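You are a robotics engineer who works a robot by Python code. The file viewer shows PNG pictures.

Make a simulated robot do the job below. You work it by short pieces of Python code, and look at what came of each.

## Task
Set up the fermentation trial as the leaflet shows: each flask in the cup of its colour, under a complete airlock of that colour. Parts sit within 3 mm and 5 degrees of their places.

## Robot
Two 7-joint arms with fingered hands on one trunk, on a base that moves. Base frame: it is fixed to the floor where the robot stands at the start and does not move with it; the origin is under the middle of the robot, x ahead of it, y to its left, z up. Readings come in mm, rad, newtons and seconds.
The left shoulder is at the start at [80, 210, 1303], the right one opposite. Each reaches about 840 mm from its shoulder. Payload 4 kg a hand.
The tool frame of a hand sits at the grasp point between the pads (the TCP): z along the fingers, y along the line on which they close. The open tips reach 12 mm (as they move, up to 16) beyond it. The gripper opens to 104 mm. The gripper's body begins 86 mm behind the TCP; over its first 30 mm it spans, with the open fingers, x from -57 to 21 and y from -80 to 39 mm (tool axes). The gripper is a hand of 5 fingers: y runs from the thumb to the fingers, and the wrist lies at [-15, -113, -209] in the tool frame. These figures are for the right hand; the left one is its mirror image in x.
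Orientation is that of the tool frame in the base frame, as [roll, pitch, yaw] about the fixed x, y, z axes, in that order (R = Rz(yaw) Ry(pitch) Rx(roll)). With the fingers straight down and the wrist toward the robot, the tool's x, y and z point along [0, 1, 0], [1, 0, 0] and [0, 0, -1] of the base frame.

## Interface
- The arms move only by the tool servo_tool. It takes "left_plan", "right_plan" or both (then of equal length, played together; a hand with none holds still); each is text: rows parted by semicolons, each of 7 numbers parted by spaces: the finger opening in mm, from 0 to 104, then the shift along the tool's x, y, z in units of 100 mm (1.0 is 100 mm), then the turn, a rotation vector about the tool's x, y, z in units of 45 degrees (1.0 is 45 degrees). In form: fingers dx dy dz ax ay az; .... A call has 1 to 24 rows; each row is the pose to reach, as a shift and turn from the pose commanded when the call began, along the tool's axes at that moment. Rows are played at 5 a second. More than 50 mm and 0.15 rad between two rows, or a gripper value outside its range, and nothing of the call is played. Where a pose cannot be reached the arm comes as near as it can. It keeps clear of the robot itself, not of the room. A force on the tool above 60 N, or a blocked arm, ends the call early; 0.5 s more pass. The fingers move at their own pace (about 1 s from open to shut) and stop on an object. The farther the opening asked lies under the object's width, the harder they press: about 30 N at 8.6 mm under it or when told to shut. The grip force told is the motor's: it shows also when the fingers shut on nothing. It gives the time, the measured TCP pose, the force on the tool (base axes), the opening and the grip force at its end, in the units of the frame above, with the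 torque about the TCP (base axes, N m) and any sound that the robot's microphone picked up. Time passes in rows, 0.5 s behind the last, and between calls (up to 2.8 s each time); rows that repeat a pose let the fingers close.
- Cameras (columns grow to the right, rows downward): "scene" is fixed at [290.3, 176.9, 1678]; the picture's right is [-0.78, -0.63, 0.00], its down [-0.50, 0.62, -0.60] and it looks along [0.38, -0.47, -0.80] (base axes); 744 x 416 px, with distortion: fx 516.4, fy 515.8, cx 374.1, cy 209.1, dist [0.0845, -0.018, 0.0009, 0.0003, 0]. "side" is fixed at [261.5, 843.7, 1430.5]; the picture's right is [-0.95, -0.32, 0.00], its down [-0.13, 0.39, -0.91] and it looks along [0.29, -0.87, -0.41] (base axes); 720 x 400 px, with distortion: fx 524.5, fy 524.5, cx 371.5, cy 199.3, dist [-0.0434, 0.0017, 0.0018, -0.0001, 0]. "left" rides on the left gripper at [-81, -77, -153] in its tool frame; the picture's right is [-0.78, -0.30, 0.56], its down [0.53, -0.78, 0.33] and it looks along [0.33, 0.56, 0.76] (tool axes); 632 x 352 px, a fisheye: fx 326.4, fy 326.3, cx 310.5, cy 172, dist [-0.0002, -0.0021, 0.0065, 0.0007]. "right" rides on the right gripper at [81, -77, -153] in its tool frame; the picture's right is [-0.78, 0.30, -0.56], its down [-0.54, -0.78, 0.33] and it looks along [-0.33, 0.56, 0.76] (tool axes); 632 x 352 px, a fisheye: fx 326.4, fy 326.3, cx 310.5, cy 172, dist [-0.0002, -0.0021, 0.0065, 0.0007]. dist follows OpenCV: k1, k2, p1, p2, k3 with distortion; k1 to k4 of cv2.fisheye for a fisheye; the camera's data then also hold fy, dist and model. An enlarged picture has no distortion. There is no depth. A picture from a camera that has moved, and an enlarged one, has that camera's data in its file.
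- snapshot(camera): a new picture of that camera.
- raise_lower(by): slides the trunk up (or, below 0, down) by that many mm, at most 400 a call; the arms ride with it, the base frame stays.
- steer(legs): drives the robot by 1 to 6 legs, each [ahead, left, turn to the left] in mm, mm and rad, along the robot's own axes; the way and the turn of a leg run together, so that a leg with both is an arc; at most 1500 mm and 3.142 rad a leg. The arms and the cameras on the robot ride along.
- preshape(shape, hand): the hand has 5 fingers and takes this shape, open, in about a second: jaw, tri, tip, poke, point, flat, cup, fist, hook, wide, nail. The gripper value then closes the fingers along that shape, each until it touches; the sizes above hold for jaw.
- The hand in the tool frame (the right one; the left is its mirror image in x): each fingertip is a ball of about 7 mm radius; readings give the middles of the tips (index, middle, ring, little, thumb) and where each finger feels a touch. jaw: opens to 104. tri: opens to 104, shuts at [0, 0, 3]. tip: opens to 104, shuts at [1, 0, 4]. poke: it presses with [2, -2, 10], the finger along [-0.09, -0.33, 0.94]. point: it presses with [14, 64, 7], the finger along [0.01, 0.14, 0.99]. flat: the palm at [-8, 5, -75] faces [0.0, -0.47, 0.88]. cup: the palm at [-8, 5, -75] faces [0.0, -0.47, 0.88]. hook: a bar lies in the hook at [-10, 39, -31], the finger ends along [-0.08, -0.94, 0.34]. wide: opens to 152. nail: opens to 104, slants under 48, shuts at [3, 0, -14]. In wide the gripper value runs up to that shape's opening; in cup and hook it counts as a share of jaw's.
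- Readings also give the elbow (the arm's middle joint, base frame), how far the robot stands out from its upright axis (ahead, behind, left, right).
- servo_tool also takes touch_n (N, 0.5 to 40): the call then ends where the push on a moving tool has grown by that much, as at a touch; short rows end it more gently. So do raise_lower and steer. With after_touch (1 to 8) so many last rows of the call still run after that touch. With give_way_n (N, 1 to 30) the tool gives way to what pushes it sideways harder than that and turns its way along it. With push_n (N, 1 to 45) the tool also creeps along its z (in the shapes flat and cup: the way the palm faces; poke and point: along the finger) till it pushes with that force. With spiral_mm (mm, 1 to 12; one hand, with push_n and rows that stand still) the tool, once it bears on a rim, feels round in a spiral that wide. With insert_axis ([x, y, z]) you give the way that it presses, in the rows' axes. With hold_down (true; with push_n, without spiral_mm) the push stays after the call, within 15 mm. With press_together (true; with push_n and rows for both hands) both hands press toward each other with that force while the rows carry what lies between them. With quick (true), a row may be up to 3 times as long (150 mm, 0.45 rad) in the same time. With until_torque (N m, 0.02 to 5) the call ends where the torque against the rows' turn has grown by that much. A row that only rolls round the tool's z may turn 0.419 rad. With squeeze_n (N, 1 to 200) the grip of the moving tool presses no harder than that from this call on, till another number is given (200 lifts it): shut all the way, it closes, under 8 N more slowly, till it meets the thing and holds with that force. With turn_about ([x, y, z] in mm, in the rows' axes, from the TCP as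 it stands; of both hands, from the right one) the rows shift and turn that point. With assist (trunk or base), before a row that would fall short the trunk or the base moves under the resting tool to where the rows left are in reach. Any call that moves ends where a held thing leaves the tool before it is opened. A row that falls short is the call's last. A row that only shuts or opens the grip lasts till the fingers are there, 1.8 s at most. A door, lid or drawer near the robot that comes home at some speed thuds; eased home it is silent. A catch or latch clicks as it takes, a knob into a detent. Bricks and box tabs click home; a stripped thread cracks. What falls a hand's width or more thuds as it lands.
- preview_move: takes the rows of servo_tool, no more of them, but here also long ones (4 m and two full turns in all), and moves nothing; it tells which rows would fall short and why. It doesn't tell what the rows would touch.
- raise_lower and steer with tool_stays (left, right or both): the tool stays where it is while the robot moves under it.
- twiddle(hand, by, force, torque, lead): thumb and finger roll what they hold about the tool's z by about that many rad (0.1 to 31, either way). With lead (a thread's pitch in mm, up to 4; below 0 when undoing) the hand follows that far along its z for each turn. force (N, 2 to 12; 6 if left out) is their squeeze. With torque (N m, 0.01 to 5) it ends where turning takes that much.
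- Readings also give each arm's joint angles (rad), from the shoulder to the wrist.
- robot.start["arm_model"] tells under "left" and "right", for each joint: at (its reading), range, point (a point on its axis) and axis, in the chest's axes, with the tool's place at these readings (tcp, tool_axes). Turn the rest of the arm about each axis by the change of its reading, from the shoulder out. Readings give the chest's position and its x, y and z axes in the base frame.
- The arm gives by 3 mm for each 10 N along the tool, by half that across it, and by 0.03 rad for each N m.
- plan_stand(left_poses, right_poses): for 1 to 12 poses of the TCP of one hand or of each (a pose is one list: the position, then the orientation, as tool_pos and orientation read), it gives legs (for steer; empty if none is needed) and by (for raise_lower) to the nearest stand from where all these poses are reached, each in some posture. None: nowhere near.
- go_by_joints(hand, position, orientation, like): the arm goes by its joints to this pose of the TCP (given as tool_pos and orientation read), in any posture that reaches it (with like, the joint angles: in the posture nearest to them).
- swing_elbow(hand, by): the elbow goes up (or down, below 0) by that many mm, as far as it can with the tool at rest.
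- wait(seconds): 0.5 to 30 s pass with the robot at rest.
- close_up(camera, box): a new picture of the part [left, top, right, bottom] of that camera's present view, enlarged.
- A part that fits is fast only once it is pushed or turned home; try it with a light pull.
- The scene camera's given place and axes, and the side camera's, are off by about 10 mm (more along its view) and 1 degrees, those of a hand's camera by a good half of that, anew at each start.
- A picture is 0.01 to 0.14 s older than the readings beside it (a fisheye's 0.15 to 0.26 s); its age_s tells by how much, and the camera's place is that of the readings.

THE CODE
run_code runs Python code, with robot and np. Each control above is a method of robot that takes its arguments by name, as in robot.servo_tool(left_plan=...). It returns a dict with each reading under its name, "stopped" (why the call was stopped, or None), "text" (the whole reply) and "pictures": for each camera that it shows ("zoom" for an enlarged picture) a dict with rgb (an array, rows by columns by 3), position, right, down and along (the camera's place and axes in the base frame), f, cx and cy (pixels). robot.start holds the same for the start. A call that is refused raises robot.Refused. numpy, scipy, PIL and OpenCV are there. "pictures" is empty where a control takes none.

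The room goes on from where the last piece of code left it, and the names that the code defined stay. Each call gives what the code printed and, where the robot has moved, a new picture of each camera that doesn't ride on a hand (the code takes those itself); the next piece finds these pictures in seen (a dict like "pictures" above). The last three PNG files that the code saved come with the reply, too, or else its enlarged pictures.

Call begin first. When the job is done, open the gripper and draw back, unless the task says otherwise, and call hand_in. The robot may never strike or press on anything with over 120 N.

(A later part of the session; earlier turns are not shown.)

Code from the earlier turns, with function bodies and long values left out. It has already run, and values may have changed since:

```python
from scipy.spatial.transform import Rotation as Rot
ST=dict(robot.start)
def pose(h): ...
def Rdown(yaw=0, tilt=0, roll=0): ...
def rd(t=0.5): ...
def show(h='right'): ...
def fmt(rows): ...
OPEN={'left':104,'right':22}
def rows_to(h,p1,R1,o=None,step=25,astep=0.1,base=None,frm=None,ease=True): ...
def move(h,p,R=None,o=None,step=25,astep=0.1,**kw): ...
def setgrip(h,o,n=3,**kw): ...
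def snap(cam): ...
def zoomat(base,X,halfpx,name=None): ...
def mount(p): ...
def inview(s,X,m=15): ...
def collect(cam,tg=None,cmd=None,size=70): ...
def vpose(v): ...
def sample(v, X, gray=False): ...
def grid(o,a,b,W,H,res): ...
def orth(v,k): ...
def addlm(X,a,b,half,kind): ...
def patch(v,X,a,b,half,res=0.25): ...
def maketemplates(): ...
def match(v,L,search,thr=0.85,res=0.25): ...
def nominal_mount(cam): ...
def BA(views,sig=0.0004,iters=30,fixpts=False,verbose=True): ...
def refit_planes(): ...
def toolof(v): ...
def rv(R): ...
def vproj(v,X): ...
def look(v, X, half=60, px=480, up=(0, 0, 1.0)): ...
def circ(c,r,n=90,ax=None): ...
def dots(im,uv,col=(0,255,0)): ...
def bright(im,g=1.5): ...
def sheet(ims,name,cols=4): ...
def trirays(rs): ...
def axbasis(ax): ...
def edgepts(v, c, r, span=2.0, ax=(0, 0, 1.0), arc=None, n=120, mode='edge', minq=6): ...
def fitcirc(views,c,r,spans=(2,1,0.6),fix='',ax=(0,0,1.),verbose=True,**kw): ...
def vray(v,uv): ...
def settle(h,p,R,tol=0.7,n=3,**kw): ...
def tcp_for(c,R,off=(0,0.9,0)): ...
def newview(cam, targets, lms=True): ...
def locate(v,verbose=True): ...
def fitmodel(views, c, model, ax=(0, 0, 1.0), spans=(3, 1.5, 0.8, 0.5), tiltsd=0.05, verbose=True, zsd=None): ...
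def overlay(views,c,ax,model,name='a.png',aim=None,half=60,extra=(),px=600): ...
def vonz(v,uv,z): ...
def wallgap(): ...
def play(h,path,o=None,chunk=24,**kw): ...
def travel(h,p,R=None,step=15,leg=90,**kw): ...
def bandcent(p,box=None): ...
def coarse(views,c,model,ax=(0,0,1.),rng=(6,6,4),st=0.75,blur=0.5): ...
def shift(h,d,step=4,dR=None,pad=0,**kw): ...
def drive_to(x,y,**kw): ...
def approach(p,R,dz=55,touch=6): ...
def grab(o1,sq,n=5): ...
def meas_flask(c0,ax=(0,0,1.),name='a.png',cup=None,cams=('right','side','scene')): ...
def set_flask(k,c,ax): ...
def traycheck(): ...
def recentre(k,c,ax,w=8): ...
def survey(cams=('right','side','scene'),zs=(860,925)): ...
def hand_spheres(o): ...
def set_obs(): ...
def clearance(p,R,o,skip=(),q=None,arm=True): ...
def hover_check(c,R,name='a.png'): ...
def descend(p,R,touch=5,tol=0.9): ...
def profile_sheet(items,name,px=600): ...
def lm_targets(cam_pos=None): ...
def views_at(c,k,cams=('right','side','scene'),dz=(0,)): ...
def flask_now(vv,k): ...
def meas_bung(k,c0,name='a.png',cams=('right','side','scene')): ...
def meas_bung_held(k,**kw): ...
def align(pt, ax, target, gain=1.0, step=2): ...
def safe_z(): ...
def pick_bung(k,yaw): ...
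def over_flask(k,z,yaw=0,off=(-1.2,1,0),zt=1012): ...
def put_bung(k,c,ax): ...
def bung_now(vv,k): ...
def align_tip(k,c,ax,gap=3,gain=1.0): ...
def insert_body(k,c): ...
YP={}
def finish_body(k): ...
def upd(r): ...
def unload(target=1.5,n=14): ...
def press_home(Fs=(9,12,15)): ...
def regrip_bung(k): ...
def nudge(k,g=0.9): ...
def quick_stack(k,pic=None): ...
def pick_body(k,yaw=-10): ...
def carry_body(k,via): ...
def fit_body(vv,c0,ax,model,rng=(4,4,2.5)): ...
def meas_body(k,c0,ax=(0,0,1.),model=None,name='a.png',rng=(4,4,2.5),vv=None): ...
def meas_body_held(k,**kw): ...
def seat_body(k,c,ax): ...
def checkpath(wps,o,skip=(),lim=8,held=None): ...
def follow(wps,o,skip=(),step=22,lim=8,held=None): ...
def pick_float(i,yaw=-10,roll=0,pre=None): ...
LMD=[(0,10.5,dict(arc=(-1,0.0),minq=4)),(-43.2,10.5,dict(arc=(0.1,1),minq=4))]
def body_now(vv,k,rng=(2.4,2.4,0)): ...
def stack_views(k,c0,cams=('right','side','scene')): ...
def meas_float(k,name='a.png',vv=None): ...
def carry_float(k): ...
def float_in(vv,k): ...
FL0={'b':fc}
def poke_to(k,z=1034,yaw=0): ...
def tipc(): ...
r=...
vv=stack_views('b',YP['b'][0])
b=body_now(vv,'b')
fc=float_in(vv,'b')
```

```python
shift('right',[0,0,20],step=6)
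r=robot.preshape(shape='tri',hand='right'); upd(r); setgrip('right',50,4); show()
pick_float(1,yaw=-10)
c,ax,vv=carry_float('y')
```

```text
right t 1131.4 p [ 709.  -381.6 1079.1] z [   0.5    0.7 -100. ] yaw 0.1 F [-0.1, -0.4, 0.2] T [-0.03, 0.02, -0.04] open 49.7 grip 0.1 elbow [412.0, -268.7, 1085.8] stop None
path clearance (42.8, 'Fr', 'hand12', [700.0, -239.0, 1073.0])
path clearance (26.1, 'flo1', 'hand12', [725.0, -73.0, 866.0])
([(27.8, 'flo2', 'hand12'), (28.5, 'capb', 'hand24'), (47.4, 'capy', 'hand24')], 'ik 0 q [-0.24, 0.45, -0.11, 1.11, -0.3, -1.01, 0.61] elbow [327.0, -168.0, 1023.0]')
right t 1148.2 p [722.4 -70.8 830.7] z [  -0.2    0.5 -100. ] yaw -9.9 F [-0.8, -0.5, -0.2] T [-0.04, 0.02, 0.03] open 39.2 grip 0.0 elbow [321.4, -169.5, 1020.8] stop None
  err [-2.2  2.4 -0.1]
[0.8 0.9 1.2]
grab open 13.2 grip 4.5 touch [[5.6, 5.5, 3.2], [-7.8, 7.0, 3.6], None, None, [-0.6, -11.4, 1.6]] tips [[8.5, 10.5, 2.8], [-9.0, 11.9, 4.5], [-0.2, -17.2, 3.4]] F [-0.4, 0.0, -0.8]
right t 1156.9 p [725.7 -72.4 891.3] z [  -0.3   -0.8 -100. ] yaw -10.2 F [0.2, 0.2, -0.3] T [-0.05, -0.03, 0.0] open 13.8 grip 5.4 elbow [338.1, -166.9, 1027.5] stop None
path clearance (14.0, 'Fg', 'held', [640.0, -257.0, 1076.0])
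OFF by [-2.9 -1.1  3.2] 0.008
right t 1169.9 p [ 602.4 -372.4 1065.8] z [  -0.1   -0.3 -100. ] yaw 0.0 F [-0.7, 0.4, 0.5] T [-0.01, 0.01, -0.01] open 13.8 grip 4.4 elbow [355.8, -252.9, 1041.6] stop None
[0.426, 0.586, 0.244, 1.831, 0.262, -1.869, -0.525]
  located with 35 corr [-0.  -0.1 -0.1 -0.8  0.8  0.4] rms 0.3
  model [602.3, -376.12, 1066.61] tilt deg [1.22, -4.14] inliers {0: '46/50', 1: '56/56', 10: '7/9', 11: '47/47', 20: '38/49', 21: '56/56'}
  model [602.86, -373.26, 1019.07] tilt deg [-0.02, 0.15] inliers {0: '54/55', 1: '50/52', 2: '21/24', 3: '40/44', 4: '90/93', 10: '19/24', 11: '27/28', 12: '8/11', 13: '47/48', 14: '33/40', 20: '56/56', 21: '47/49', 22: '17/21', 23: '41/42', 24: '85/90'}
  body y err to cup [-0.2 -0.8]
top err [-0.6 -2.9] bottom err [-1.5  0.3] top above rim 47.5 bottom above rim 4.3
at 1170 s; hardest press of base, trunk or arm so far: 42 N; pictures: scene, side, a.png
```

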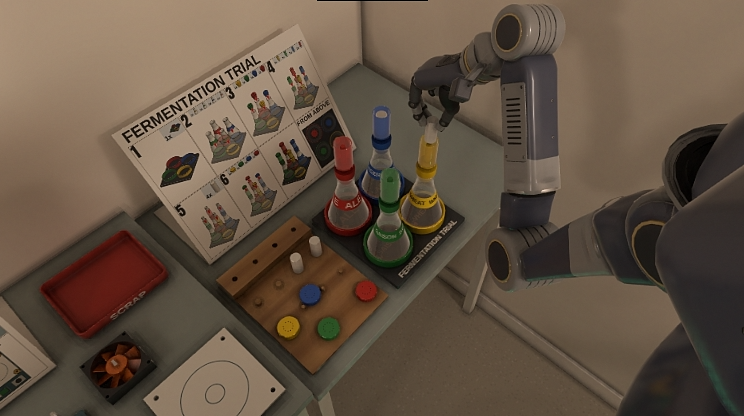

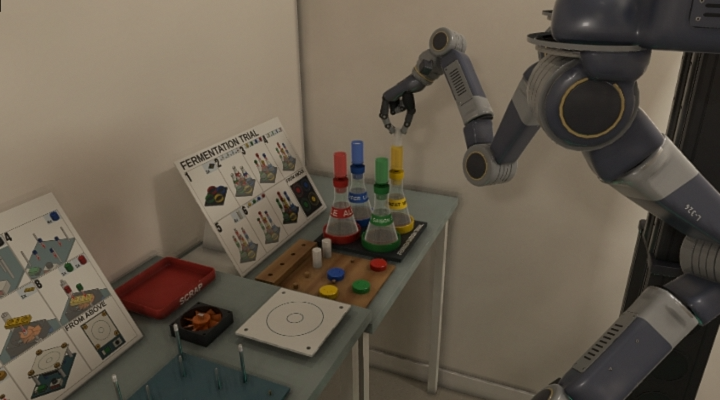

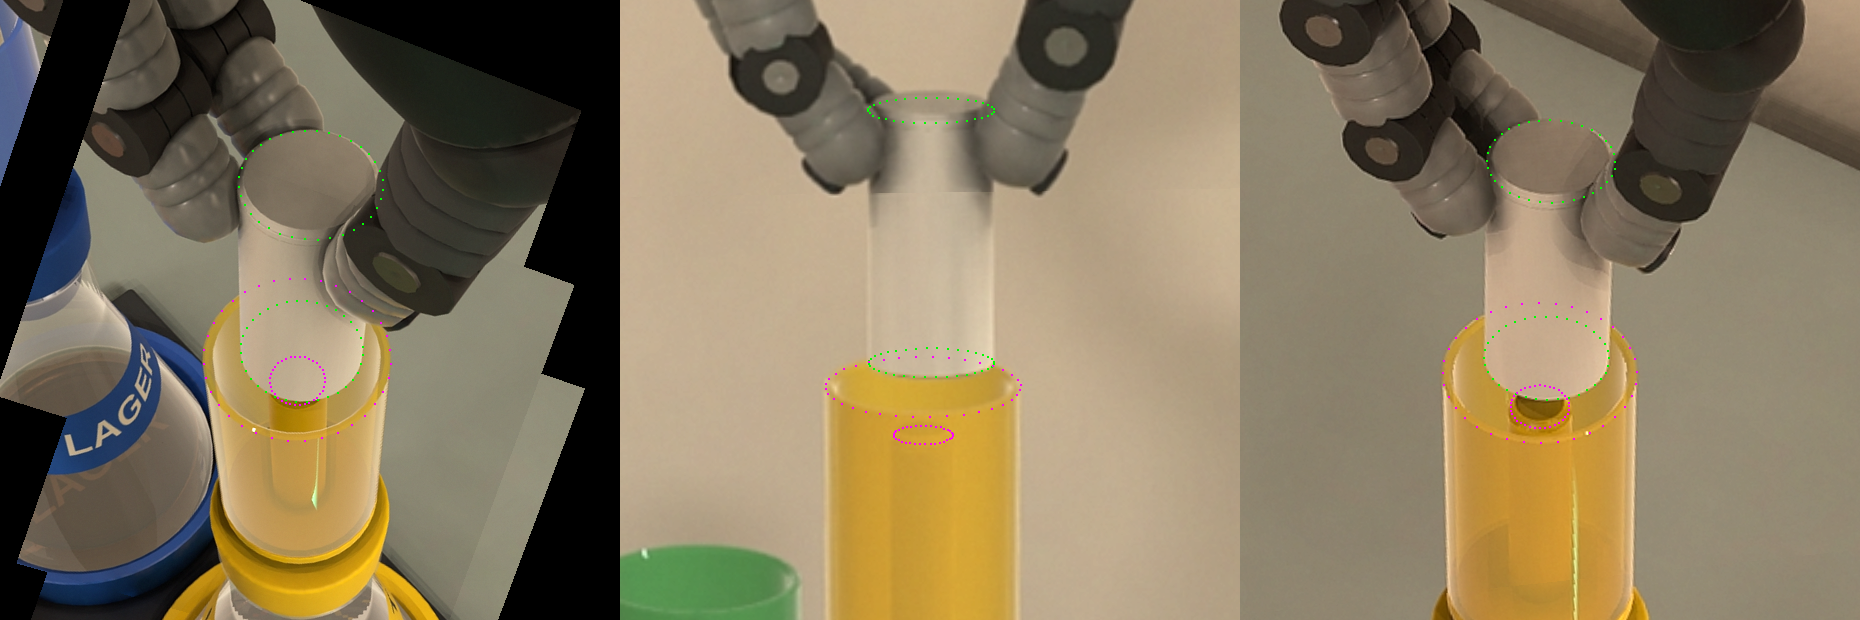

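```python
b=YP['y'][0]
align(c-ax*43.2,ax,np.array([b[0],b[1],1022.0])); rd(); show()
c,ax,vv=meas_float('y')
```

```text
right t 1171.8 p [ 602.9 -369.7 1063.8] z [  2.3  -6.6 -99.8] yaw 0.0 F [0.1, -1.0, 0.0] T [-0.02, 0.0, -0.01] open 13.8 grip 4.9 elbow [349.6, -242.8, 1035.4] stop None
  located with 31 corr [ 0.2  0.4 -0.1  0.3 -0.7  0.7] rms 0.28
  model [602.06, -371.01, 1066.2] tilt deg [-0.53, 0.5] inliers {0: '40/51', 1: '56/56', 10: '38/40', 11: '7/9', 20: '39/47', 21: '21/46'}
  model [602.82, -373.26, 1019.11] tilt deg [-0.06, 0.17] inliers {0: '56/56', 1: '46/49', 2: '21/22', 3: '44/47', 4: '85/90', 10: '12/18', 11: '33/36', 12: '10/13', 13: '45/46', 14: '34/44', 20: '56/56', 21: '47/49', 22: '17/21', 23: '43/43', 24: '91/98'}
  body y err to cup [-0.2 -0.7]
top err [-0.8  2.3] bottom err [-0.4  1.9] top above rim 47.1 bottom above rim 3.9
at 1172 s; hardest press of base, trunk or arm so far: 42 N; pictures: scene, side, a.png
```

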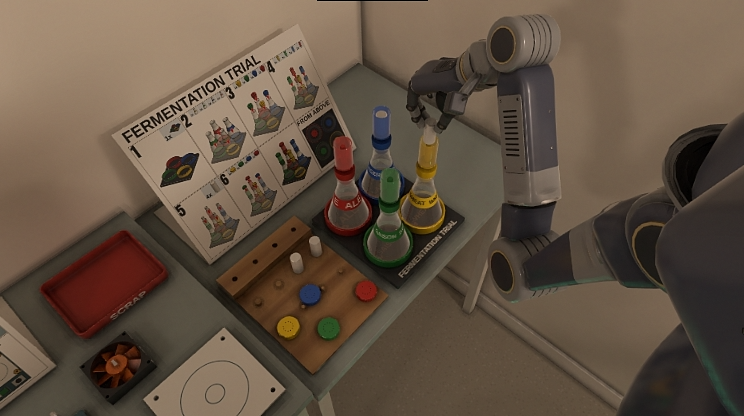

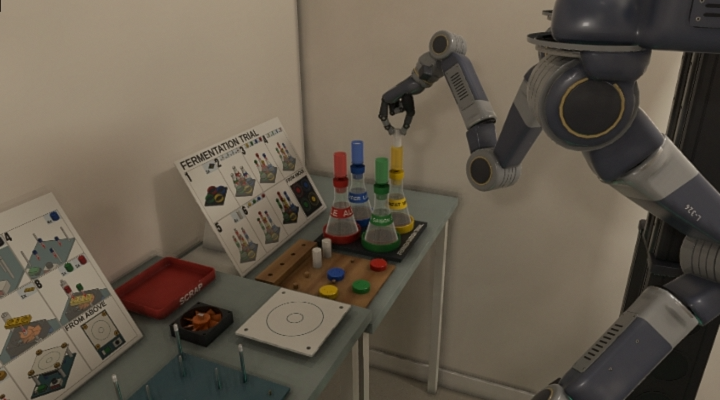

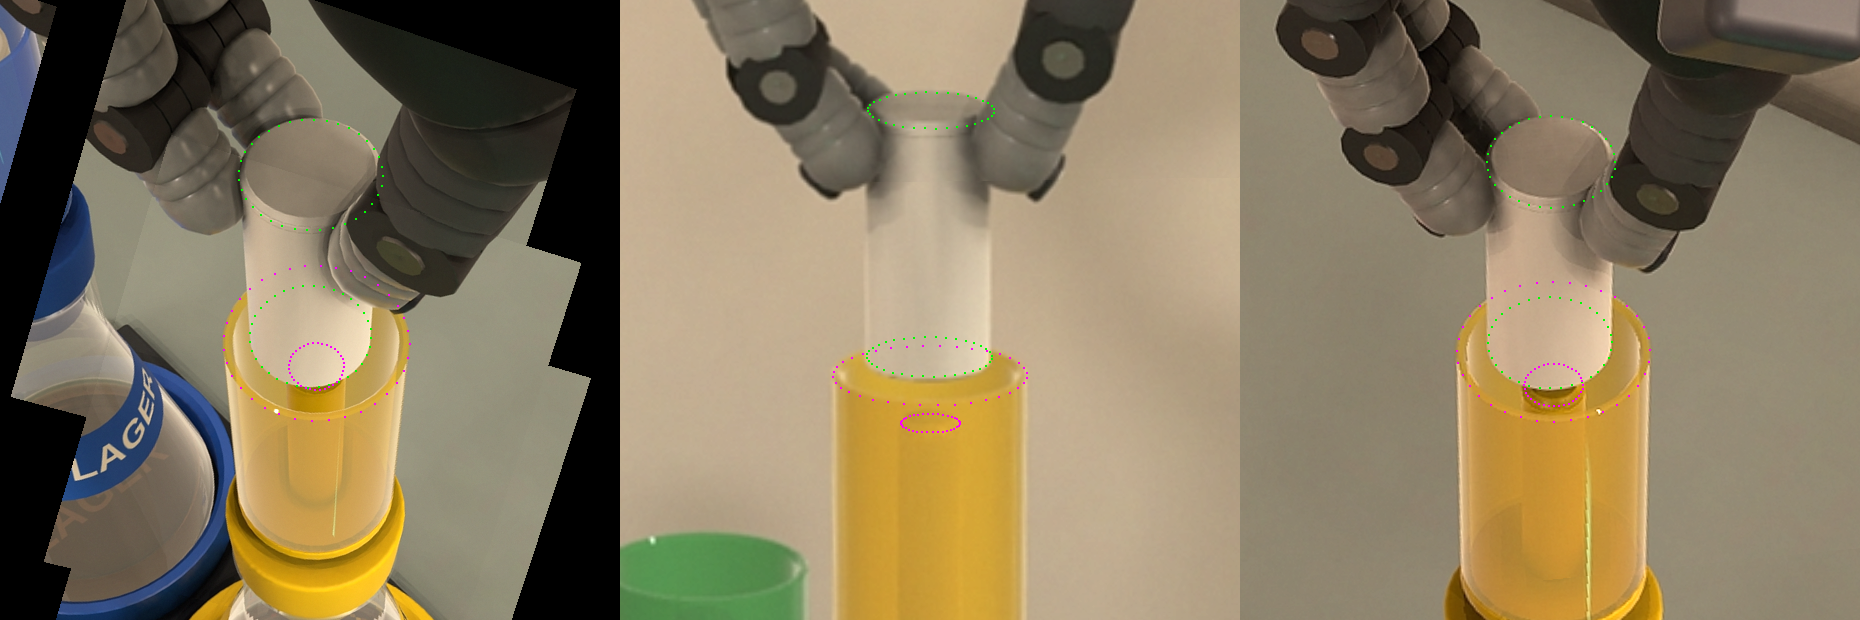

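```python
def lower_float(k,c,ax,zend=1031.0):
    b=YP[k][0]; p,R=pose('right'); mid=c-ax*35
    w=np.cross(ax,[0,0,1.])*0.7; dR=Rot.from_rotvec(w).as_matrix(); R1=dR@R
    off=dR@(p-mid); xy=b[:2]+off[:2]
    for z in (1058,1053,1048,1040,1034,zend):
        if z>p[2]-1: continue
        r=play('right',rows_to('right',np.r_[xy,z],R1,step=1.5,astep=0.02),touch_n=2)
        pp=pose('right')[0]; print('  z',z,'err',pp-np.r_[xy,z],ST['right_contact_force'])
        if r['stopped']: return False
    settle('right',np.r_[xy,zend],R1,tol=1.0,n=1,touch_n=2); rd(); show()
    return True
ok=lower_float('y',c,ax)
k='y'; b=YP[k][0]; vv=stack_views(k,b+[0,0,15]); p,R=pose('right')
top=coarse(vv,p+[0,0,2.5],LMD[:1],rng=(3.2,3.2,2.4),st=0.4,blur=0.35); print(top-b)
overlay(vv,top,np.array([0,0,1.]),LMD,'a.png',aim=b-[0,0,10],half=42,extra=[(b,16.4)],px=620)
```

```text
z 1058 err [-0.8  0.4 -1. ] [0.3, 0.8, -0.4]
  z 1053 err [1.1 0.  1.1] [0.3, -0.2, 1.1]
  z 1048 err [-0.5  1.  -0.4] [0.3, 1.7, -0.4]
  z 1040 err [1.8 1.  0.9] [0.0, 0.3, -0.1]
  z 1034 err [-1.2 -0.6  0.1] [-0.6, -0.4, 0.4]
  z 1031.0 err [-2.3 -2.7  0.7] [0.0, -1.0, 0.7]
STOPPED stopped in row 2 (right hand): the force on the tool changed by as much as was asked; the commanded pose now lies on the row's line, as far along as the tool got
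right t 1183.1 p [ 605.5 -372.1 1031.1] z [  1.4  -5.7 -99.8] yaw -0.1 F [-0.2, 0.4, 0.6] T [0.01, 0.02, -0.02] open 14.1 grip 4.8 elbow [327.9, -235.1, 1023.0] stop None
  located with 26 corr [-0.7 -0.2 -0.5  0.4 -0.6 -1. ] rms 0.29
[ 1.1 -0.8 14.5]
at 1183 s; hardest press of base, trunk or arm so far: 42 N; pictures: scene, side, a.png
```

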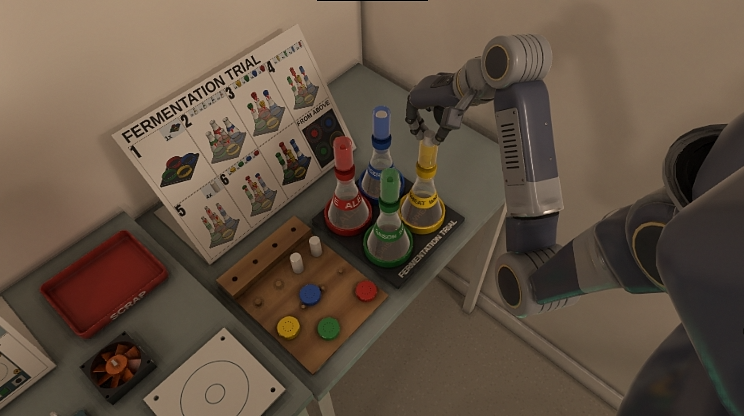

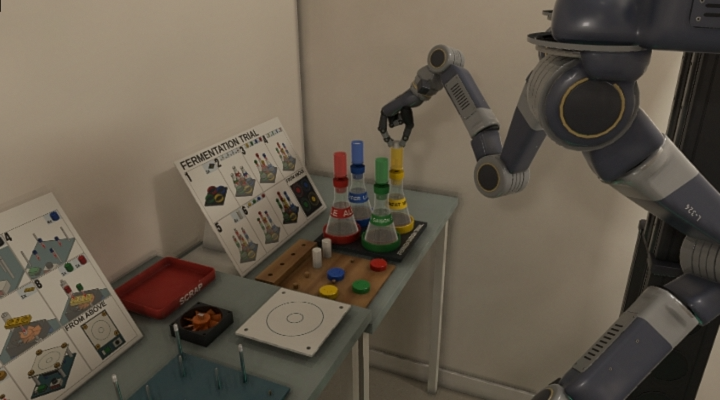

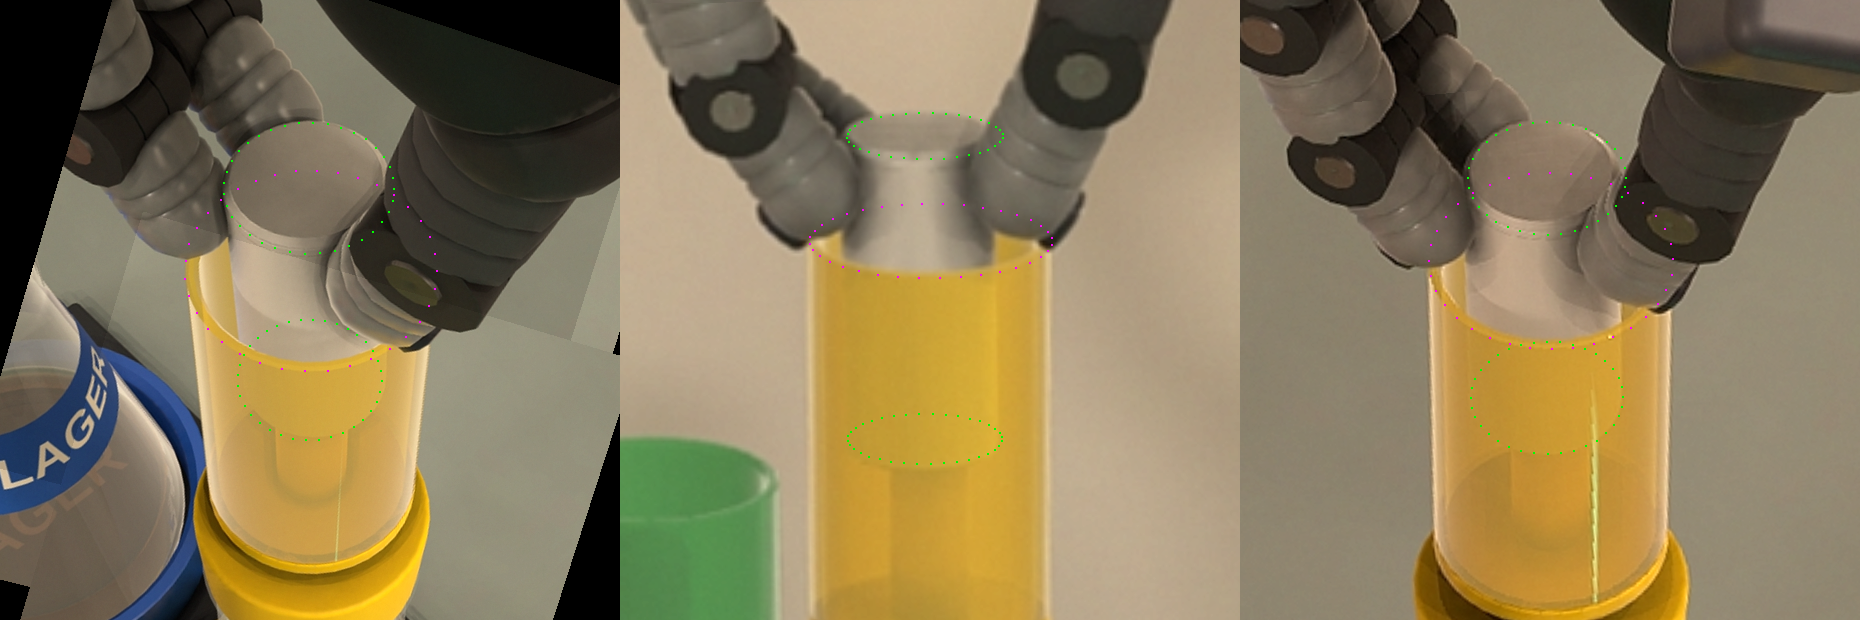

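```python
def release_float(k):
    setgrip('right',32,5); shift('right',[0,0,32],step=4); rd(); show()
    vv=stack_views(k,YP[k][0]); b=body_now(vv,k); fc=float_in(vv,k); FL0[k]=fc
    overlay(vv,fc,np.array([0,0,1.]),LMD[:1],'a.png',aim=b-[0,0,20],half=42,extra=[(b,16.4)],px=620)
release_float('y')
```

```text
right t 1187.9 p [ 605.2 -372.5 1064.3] z [  1.4  -5.7 -99.8] yaw -0.1 F [-0.4, 0.2, 0.6] T [0.0, -0.01, 0.03] open 32.5 grip 0.0 elbow [346.4, -247.6, 1036.8] stop None
  located with 30 corr [-0.1 -0.6  0.2  1.  -1.4 -0.2] rms 0.28
  model [602.78, -373.3, 1019.09] tilt deg [-0.05, 0.14] inliers {0: '56/56', 1: '48/50', 2: '22/24', 3: '44/49', 4: '107/109', 10: '19/20', 11: '37/38', 12: '9/12', 13: '51/51', 14: '47/54', 20: '56/56', 21: '49/51', 22: '15/21', 23: '39/40', 24: '114/118'}
  body y err to cup [-0.2 -0.8]
  model [605.54, -374.0, 1013.73] tilt deg [0.02, 0.01] inliers {0: '60/60', 10: '29/29', 20: '60/60'}
  float y rel body [ 2.8 -0.7 -5.4]
at 1188 s; hardest press of base, trunk or arm so far: 42 N; pictures: scene, side, a.png
```

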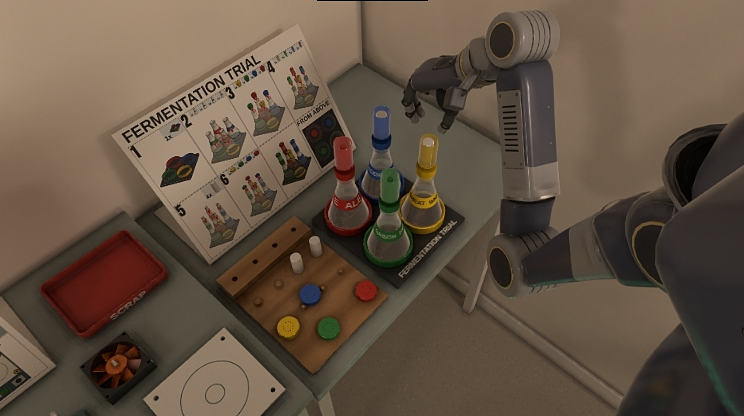

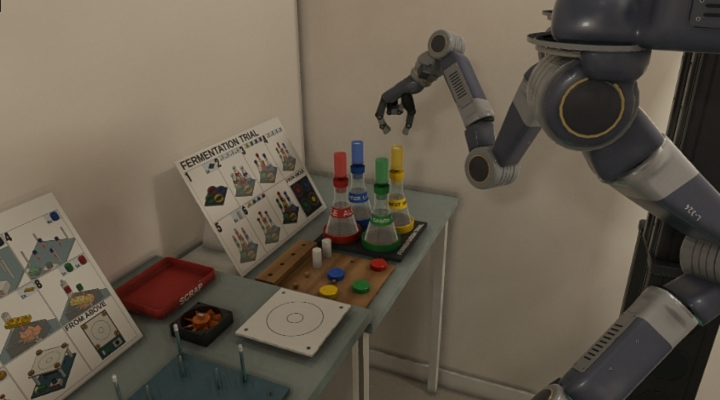

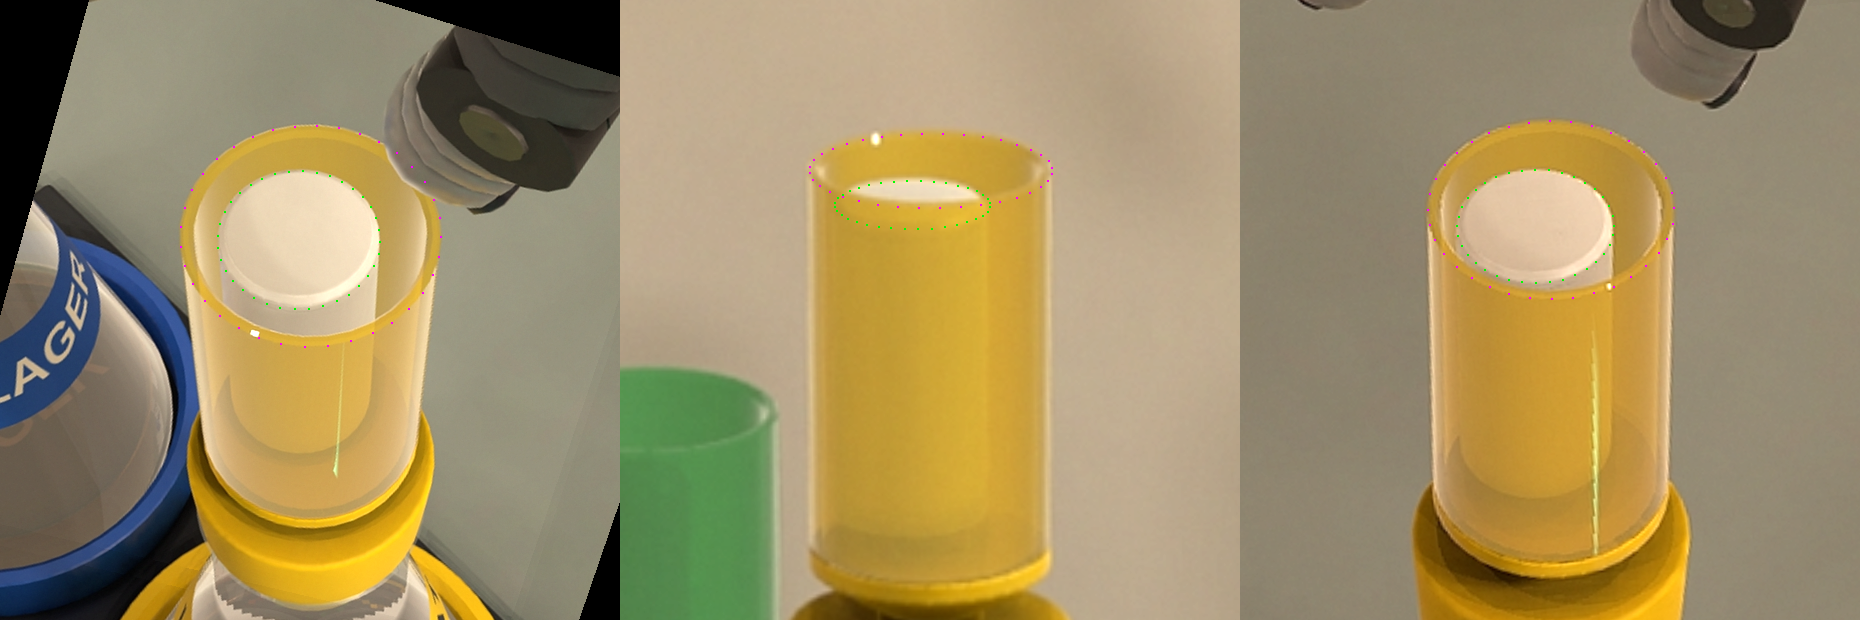

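```python
print(Rdown(0,20))
shift('right',[0,0,20],step=6)
r=robot.preshape(shape='poke',hand='right'); upd(r); OPEN['right']=0; rd(1)
T=[]
for i in range(6):
    setgrip('right',0,1); T.append(ST['right_fingertips'][0]); print(pose('right')[0],ST['right_fingertips'][0])
TIPP=np.mean(T,0); print(TIPP)
```

```text
[[ 0.   0.9  0.3]
 [ 1.   0.   0. ]
 [ 0.   0.3 -0.9]]
[ 605.5 -371.7 1081.9] [2.0, 0.3, 2.9]
[ 605.5 -371.7 1081.9] [2.0, 0.3, 2.9]
[ 605.5 -371.7 1081.9] [2.0, 0.3, 2.9]
[ 605.5 -371.7 1081.9] [2.0, 0.3, 2.9]
[ 605.5 -371.7 1081.9] [2.0, 0.3, 2.9]
[ 605.5 -371.7 1081.9] [2.0, 0.3, 2.9]
[2.  0.3 2.9]
at 1194 s; hardest press of base, trunk or arm so far: 42 N; pictures: scene, side
```

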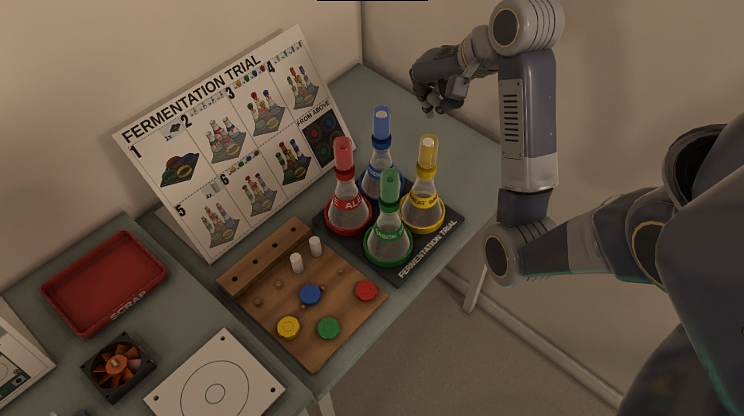

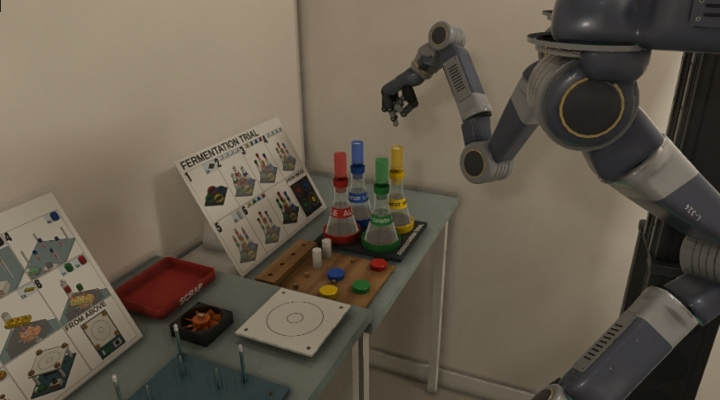

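```python
TIPP=np.array([2.5,0.5,3.3])
def float_xy(k,name='a.png',c0=None,z=1013.35,body=True):
    vv=stack_views(k,YP[k][0]); 
    b=body_now(vv,k) if body else YP[k][0]
    M=[(0,10.5,dict(arc=(-1,0.15),minq=4))]
    top=coarse(vv,np.r_[b[:2],z],M,rng=(3.6,3.6,0),st=0.4,blur=0.35)
    c,ax=fitmodel(vv,top,M,spans=(0.8,0.6,0.5),tiltsd=0.003,zsd=0.15)
    overlay(vv,c,np.array([0,0,1.]),LMD[:1],name,aim=b-[0,0,15],half=38,extra=[(b,16.4)],px=620)
    print('  float',k,'rel body',c-b); FL0[k]=c; return c-b
def finger_on(k,xy,yaw=0,tilt=22):
    R=Rdown(yaw,tilt); p=np.r_[xy,1042]-R@TIPP
    print(clearance(p,R,0)[1])
    move('right',p+[0,0,12],R,step=8,astep=0.08); move('right',p,R,step=4); rd(); show()
    p2=pose('right')[0]; e=p-p2
    shift('right',[e[0]*0.6,e[1]*0.6,-14],step=3,touch_n=2.5)
    r=shift('right',[0,0,-12],step=0.6,touch_n=1.5); rd(); show(); print('tip',pose('right')[0]+pose('right')[1]@TIPP,ST['right_mean force'],ST['right_touch'])
b=YP['y'][0]
finger_on('y',b[:2]+[1.4,-0.3])
e=float_xy('y')
```

```text
ik 0 q [0.46, 0.25, 0.36, 1.95, 0.62, -1.41, -0.69] elbow [270.0, -211.0, 1008.0]
right t 1197.6 p [ 603.8 -374.3 1045.7] z [ 37.3  -0.3 -92.8] yaw 0.1 F [0.1, -0.5, 0.9] T [-0.02, 0.0, 0.02] open 0.0 grip 0.1 elbow [271.3, -209.5, 1005.6] stop None
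STOPPED stopped in row 20 (right hand): the force on the tool changed by as much as was asked; the commanded pose now lies on the row's line, as far along as the tool got
right t 1204.3 p [ 601.1 -376.5 1021.9] z [ 37.3  -0.3 -92.8] yaw 0.1 F [-0.1, -0.3, 1.5] T [-0.04, 0.0, 0.0] open 0.0 grip 0.1 elbow [258.2, -200.3, 1005.6] stop None
tip [ 602.8 -374.  1019. ] [-0.55, -0.53, 1.72] [[2.8, 0.6, 10.6], None, None, None, None]
  located with 37 corr [ 0.4  0.1 -0.1 -0.7  1.   0. ] rms 0.41
  model [602.93, -373.26, 1019.1] tilt deg [0.0, 0.18] inliers {0: '56/56', 1: '52/53', 2: '18/23', 3: '53/53', 4: '76/78', 10: '23/25', 11: '26/29', 12: '11/21', 13: '42/44', 14: '45/52', 20: '56/56', 21: '50/51', 22: '19/22', 23: '44/44', 24: '89/99'}
  body y err to cup [-0.1 -0.8]
  model [605.32, -374.13, 1013.59] tilt deg [-0.01, 0.01] inliers {0: '44/46', 10: '29/30', 20: '33/36'}
  float y rel body [ 2.4 -0.9 -5.5]
at 1204 s; hardest press of base, trunk or arm so far: 42 N; pictures: scene, side, a.png
```

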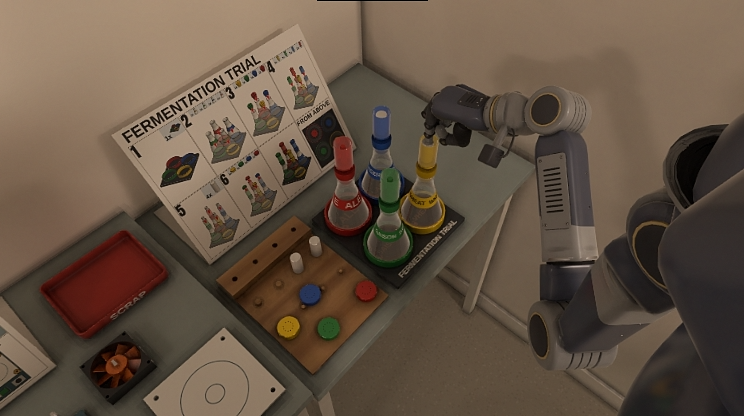

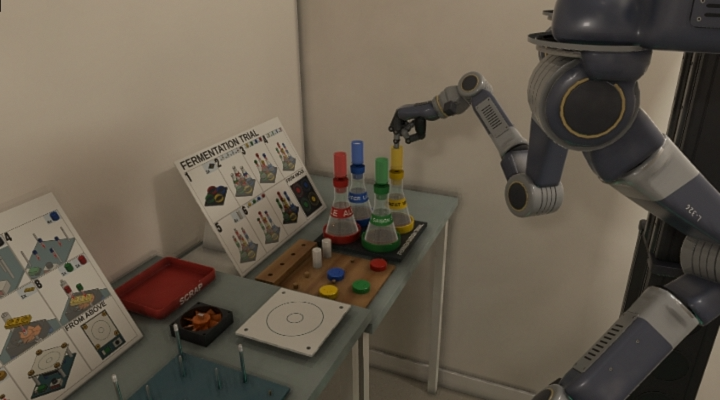

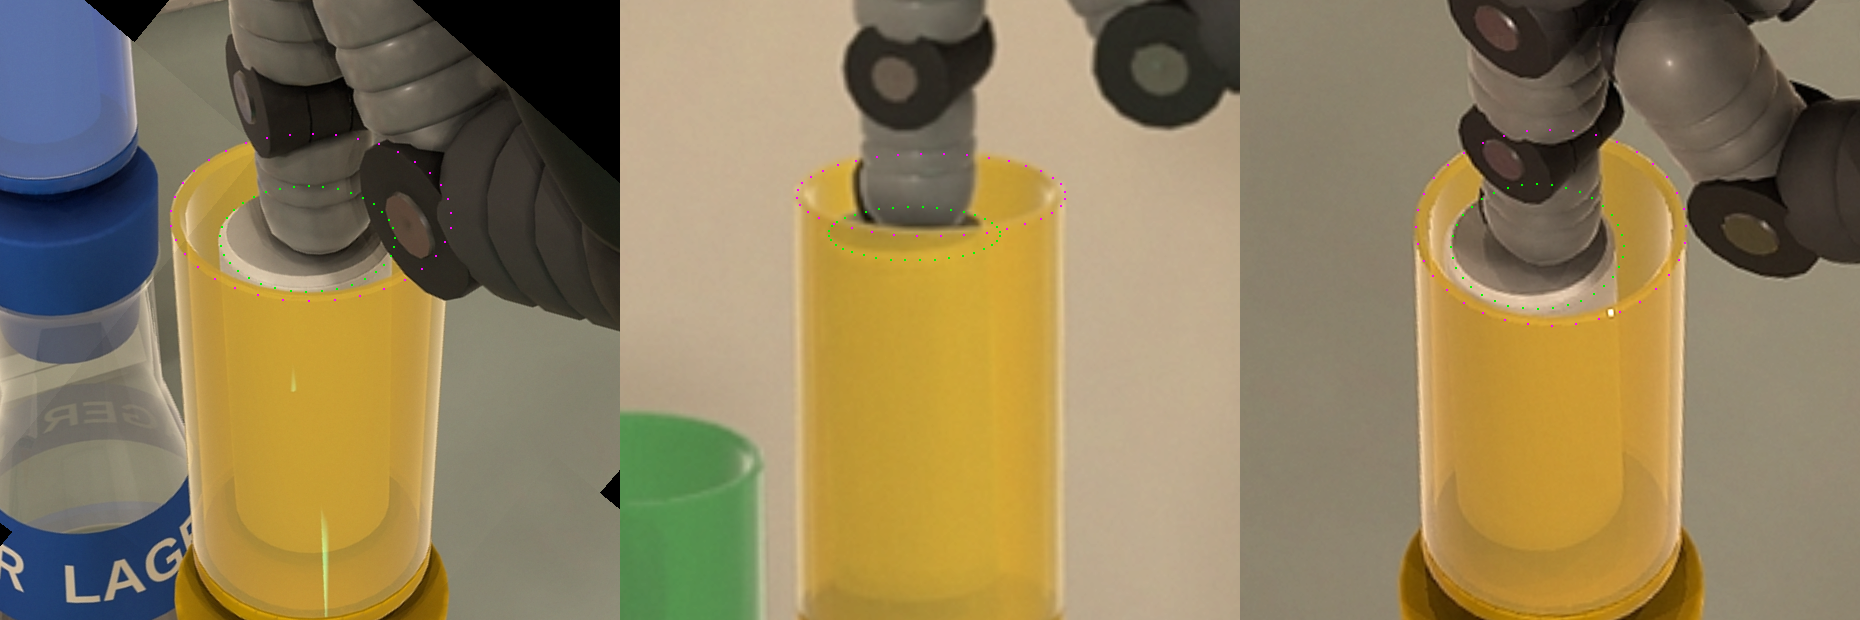

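```python
shift('right',[0,0,0.7],step=0.35); rd(1); print(ST['right_mean force'])
shift('right',[-2.5,0.8,0],step=0.3); rd(1); print(ST['right_mean force'],ST['right_touch'])
e=float_xy('y')
```

```text
[-0.36, -0.14, 0.66]
[0.51, 0.05, 1.82] [[6.1, -0.3, 10.0], None, None, None, None]
  located with 37 corr [-0.2 -0.6  0.7  0.   0.2 -1.4] rms 0.45
  model [602.61, -373.21, 1019.18] tilt deg [-0.14, 0.21] inliers {0: '56/56', 1: '52/53', 2: '18/23', 3: '43/43', 4: '55/57', 10: '31/33', 11: '19/21', 12: '10/21', 13: '40/40', 14: '51/59', 20: '56/56', 21: '46/52', 22: '22/22', 23: '42/42', 24: '78/85'}
  body y err to cup [-0.4 -0.7]
  model [603.0, -373.24, 1012.93] tilt deg [-0.01, 0.01] inliers {0: '35/41', 10: '25/27', 20: '39/45'}
  float y rel body [ 0.4 -0.  -6.2]
at 1211 s; hardest press of base, trunk or arm so far: 42 N; pictures: scene, side, a.png
```

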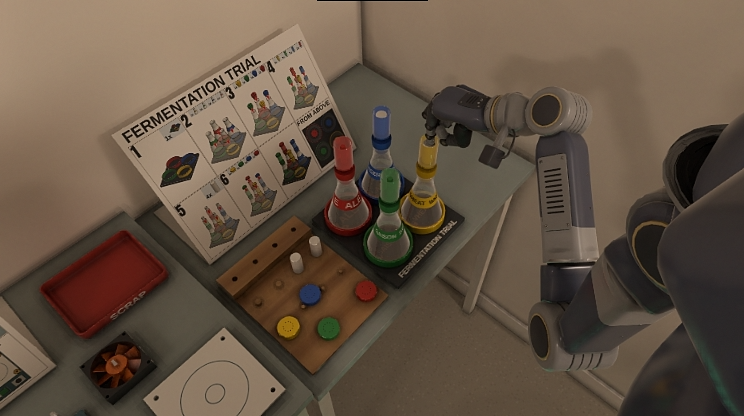

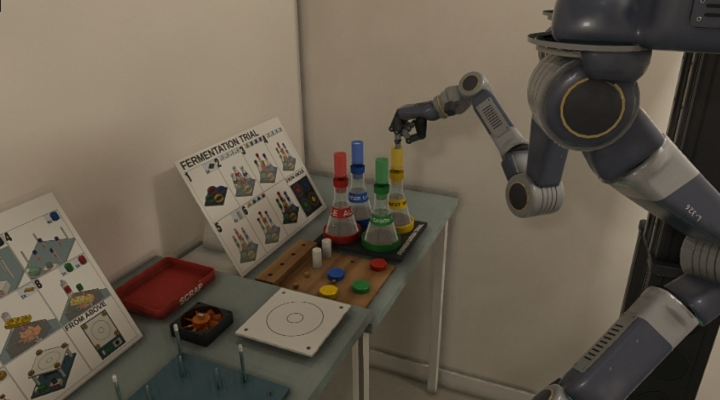

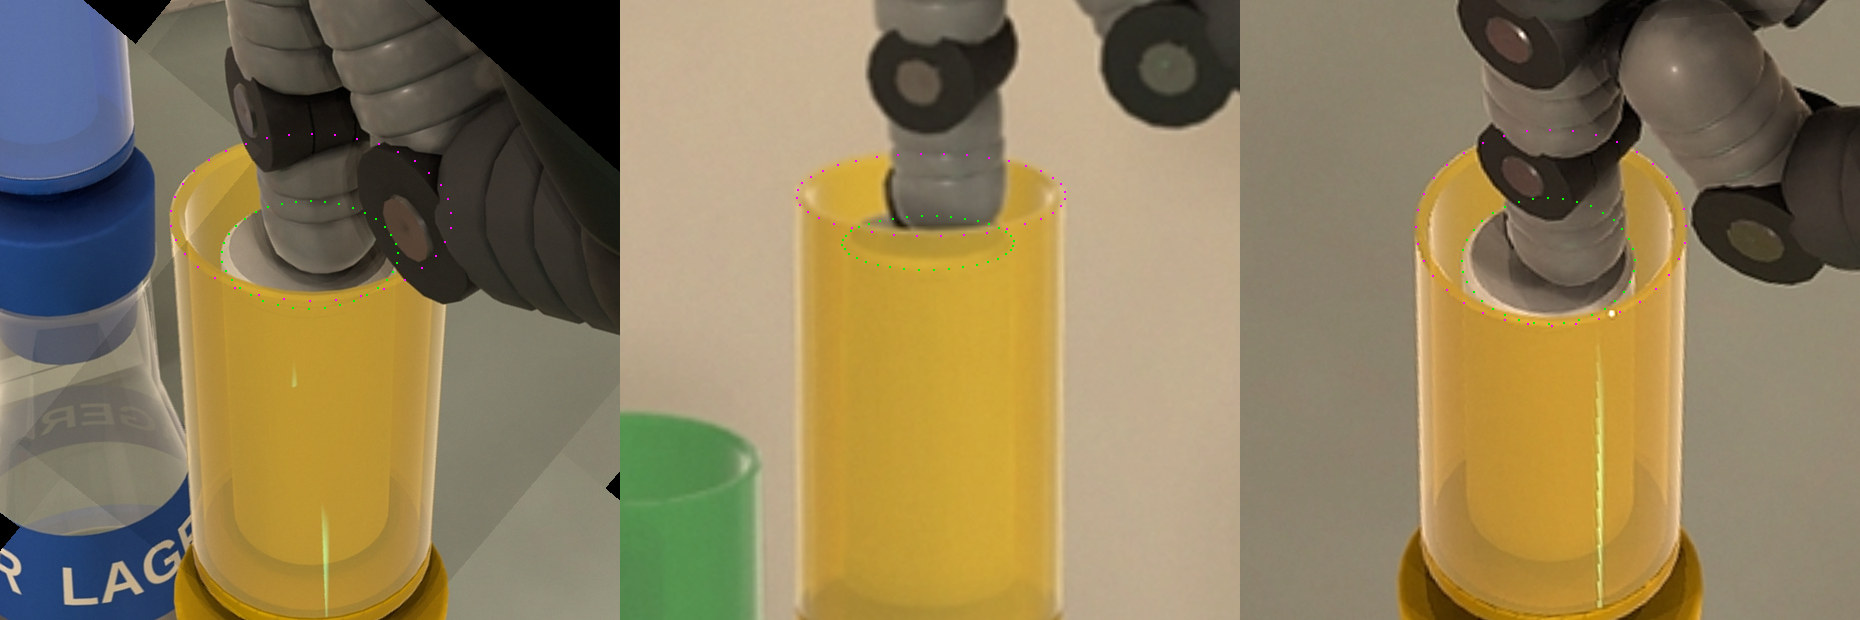

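```python
shift('right',[0,0,4],step=0.8); shift('right',[0,0,34],step=6); rd()
e=float_xy('y')
```

```text
located with 40 corr [ 0.  -0.7 -0.9  2.1 -0.6 -0.3] rms 0.48
  model [603.16, -373.41, 1019.23] tilt deg [0.15, 0.09] inliers {0: '56/56', 1: '48/52', 2: '18/24', 3: '47/48', 4: '117/119', 10: '39/43', 11: '20/22', 12: '8/19', 13: '27/28', 14: '51/59', 20: '39/57', 21: '39/42', 22: '17/21', 23: '29/50', 24: '37/87'}
  body y err to cup [ 0.2 -0.9]
  model [602.08, -373.33, 1013.39] tilt deg [-2.14, 0.01] inliers {0: '66/66', 10: '27/30', 20: '40/59'}
  float y rel body [-1.1  0.1 -5.8]
at 1215 s; hardest press of base, trunk or arm so far: 42 N; pictures: scene, side, a.png
```

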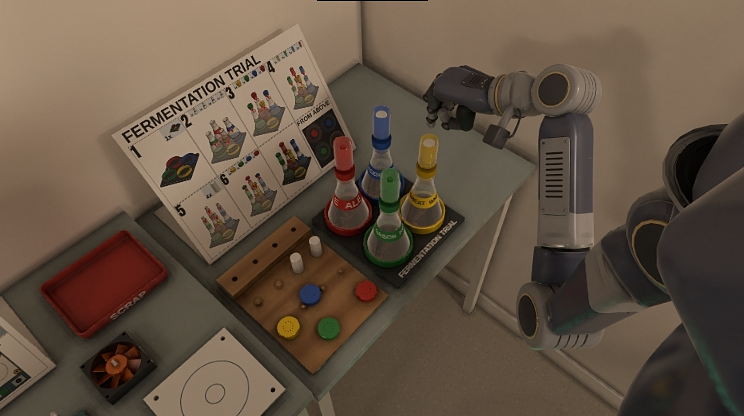

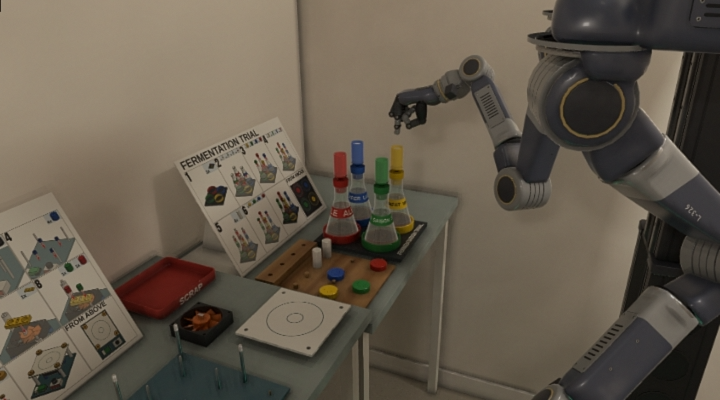

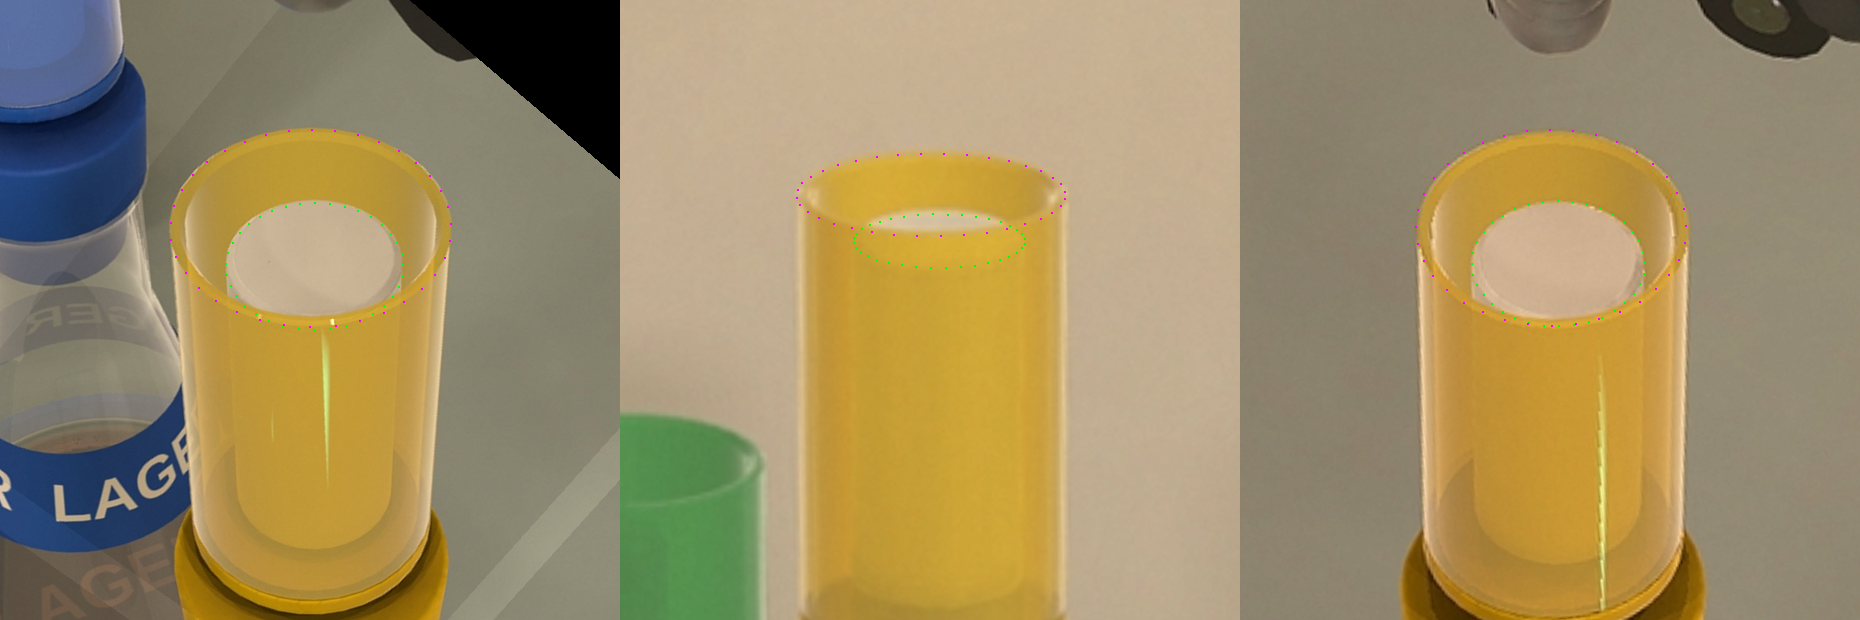

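```python
move('right',np.array([620,-370,1082.]),Rdown(0),step=8,astep=0.08)
r=robot.preshape(shape='tri',hand='right'); upd(r); setgrip('right',50,4); show()
pick_float(2,yaw=-15)
c,ax,vv=carry_float('r')
```

```text
right t 1220.6 p [ 617.3 -371.5 1080.6] z [   0.5   -0.2 -100. ] yaw 0.0 F [0.7, -0.3, -0.3] T [0.01, -0.01, -0.01] open 50.0 grip 0.0 elbow [369.4, -258.2, 1052.8] stop None
path clearance (42.9, 'Fg', 'hand24', [650.0, -253.0, 1074.0])
path clearance (26.0, 'flo2', 'hand12', [721.0, -123.0, 866.0])
([(25.5, 'flo3', 'hand12'), (25.9, 'capb', 'hand24'), (59.5, 'Fg', 'hand69')], 'ik 0 q [-0.16, 0.4, -0.08, 1.17, -0.31, -1.02, 0.59] elbow [316.0, -177.0, 1019.0]')
right t 1237.6 p [ 720.5 -124.1  832.4] z [   0.6   -0.2 -100. ] yaw -14.9 F [-0.3, 0.2, -0.6] T [0.0, -0.01, -0.02] open 37.0 grip 0.0 elbow [313.8, -177.7, 1017.7] stop None
  err [-0.6 -1.1  1.6]
[ 0.9  0.4 -0.2]
grab open 14.2 grip 5.4 touch [[5.4, 9.0, 2.7], [-5.7, 10.1, 3.6], None, None, [-0.6, -8.8, 2.0]] tips [[8.7, 14.5, 3.6], [-8.6, 13.6, 4.5], [1.0, -14.4, 3.0]] F [0.1, -0.4, -0.1]
right t 1246.7 p [ 720.3 -123.5  891. ] z [  -0.4    0.3 -100. ] yaw -15.0 F [1.4, -0.2, 1.0] T [0.01, -0.04, 0.01] open 13.1 grip 5.4 elbow [322.7, -179.4, 1019.9] stop None
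path clearance (14.0, 'Fr', 'held', [716.0, -253.0, 1076.0])
right t 1257.6 p [ 719.5 -276.  1065.2] z [  -0.2    0.1 -100. ] yaw 0.1 F [-0.7, -0.1, -0.2] T [-0.01, 0.04, -0.03] open 13.1 grip 5.2 elbow [400.2, -227.1, 1066.1] stop None
[0.183, 0.728, 0.087, 1.553, 0.106, -1.655, -0.23]
  located with 24 corr [ 0.2 -0.5 -0.2  0.6 -1.1 -0.4] rms 0.48
  model [719.54, -276.46, 1067.93] tilt deg [-1.29, -1.57] inliers {0: '37/45', 1: '56/56', 10: '37/41', 11: '7/11', 20: '34/49', 21: '10/23'}
  model [720.01, -276.97, 1018.9] tilt deg [-0.01, 0.14] inliers {0: '44/50', 1: '56/56', 2: '23/24', 3: '44/50', 4: '82/91', 10: '12/18', 11: '46/47', 12: '17/20', 13: '53/53', 14: '47/50', 20: '54/54', 21: '51/54', 22: '17/21', 23: '53/53', 24: '79/87'}
  body r err to cup [-0.2 -0.1]
top err [-0.5  0.5] bottom err [0.5 1.7] top above rim 49.0 bottom above rim 5.8
at 1258 s; hardest press of base, trunk or arm so far: 42 N; pictures: scene, side, a.png
```

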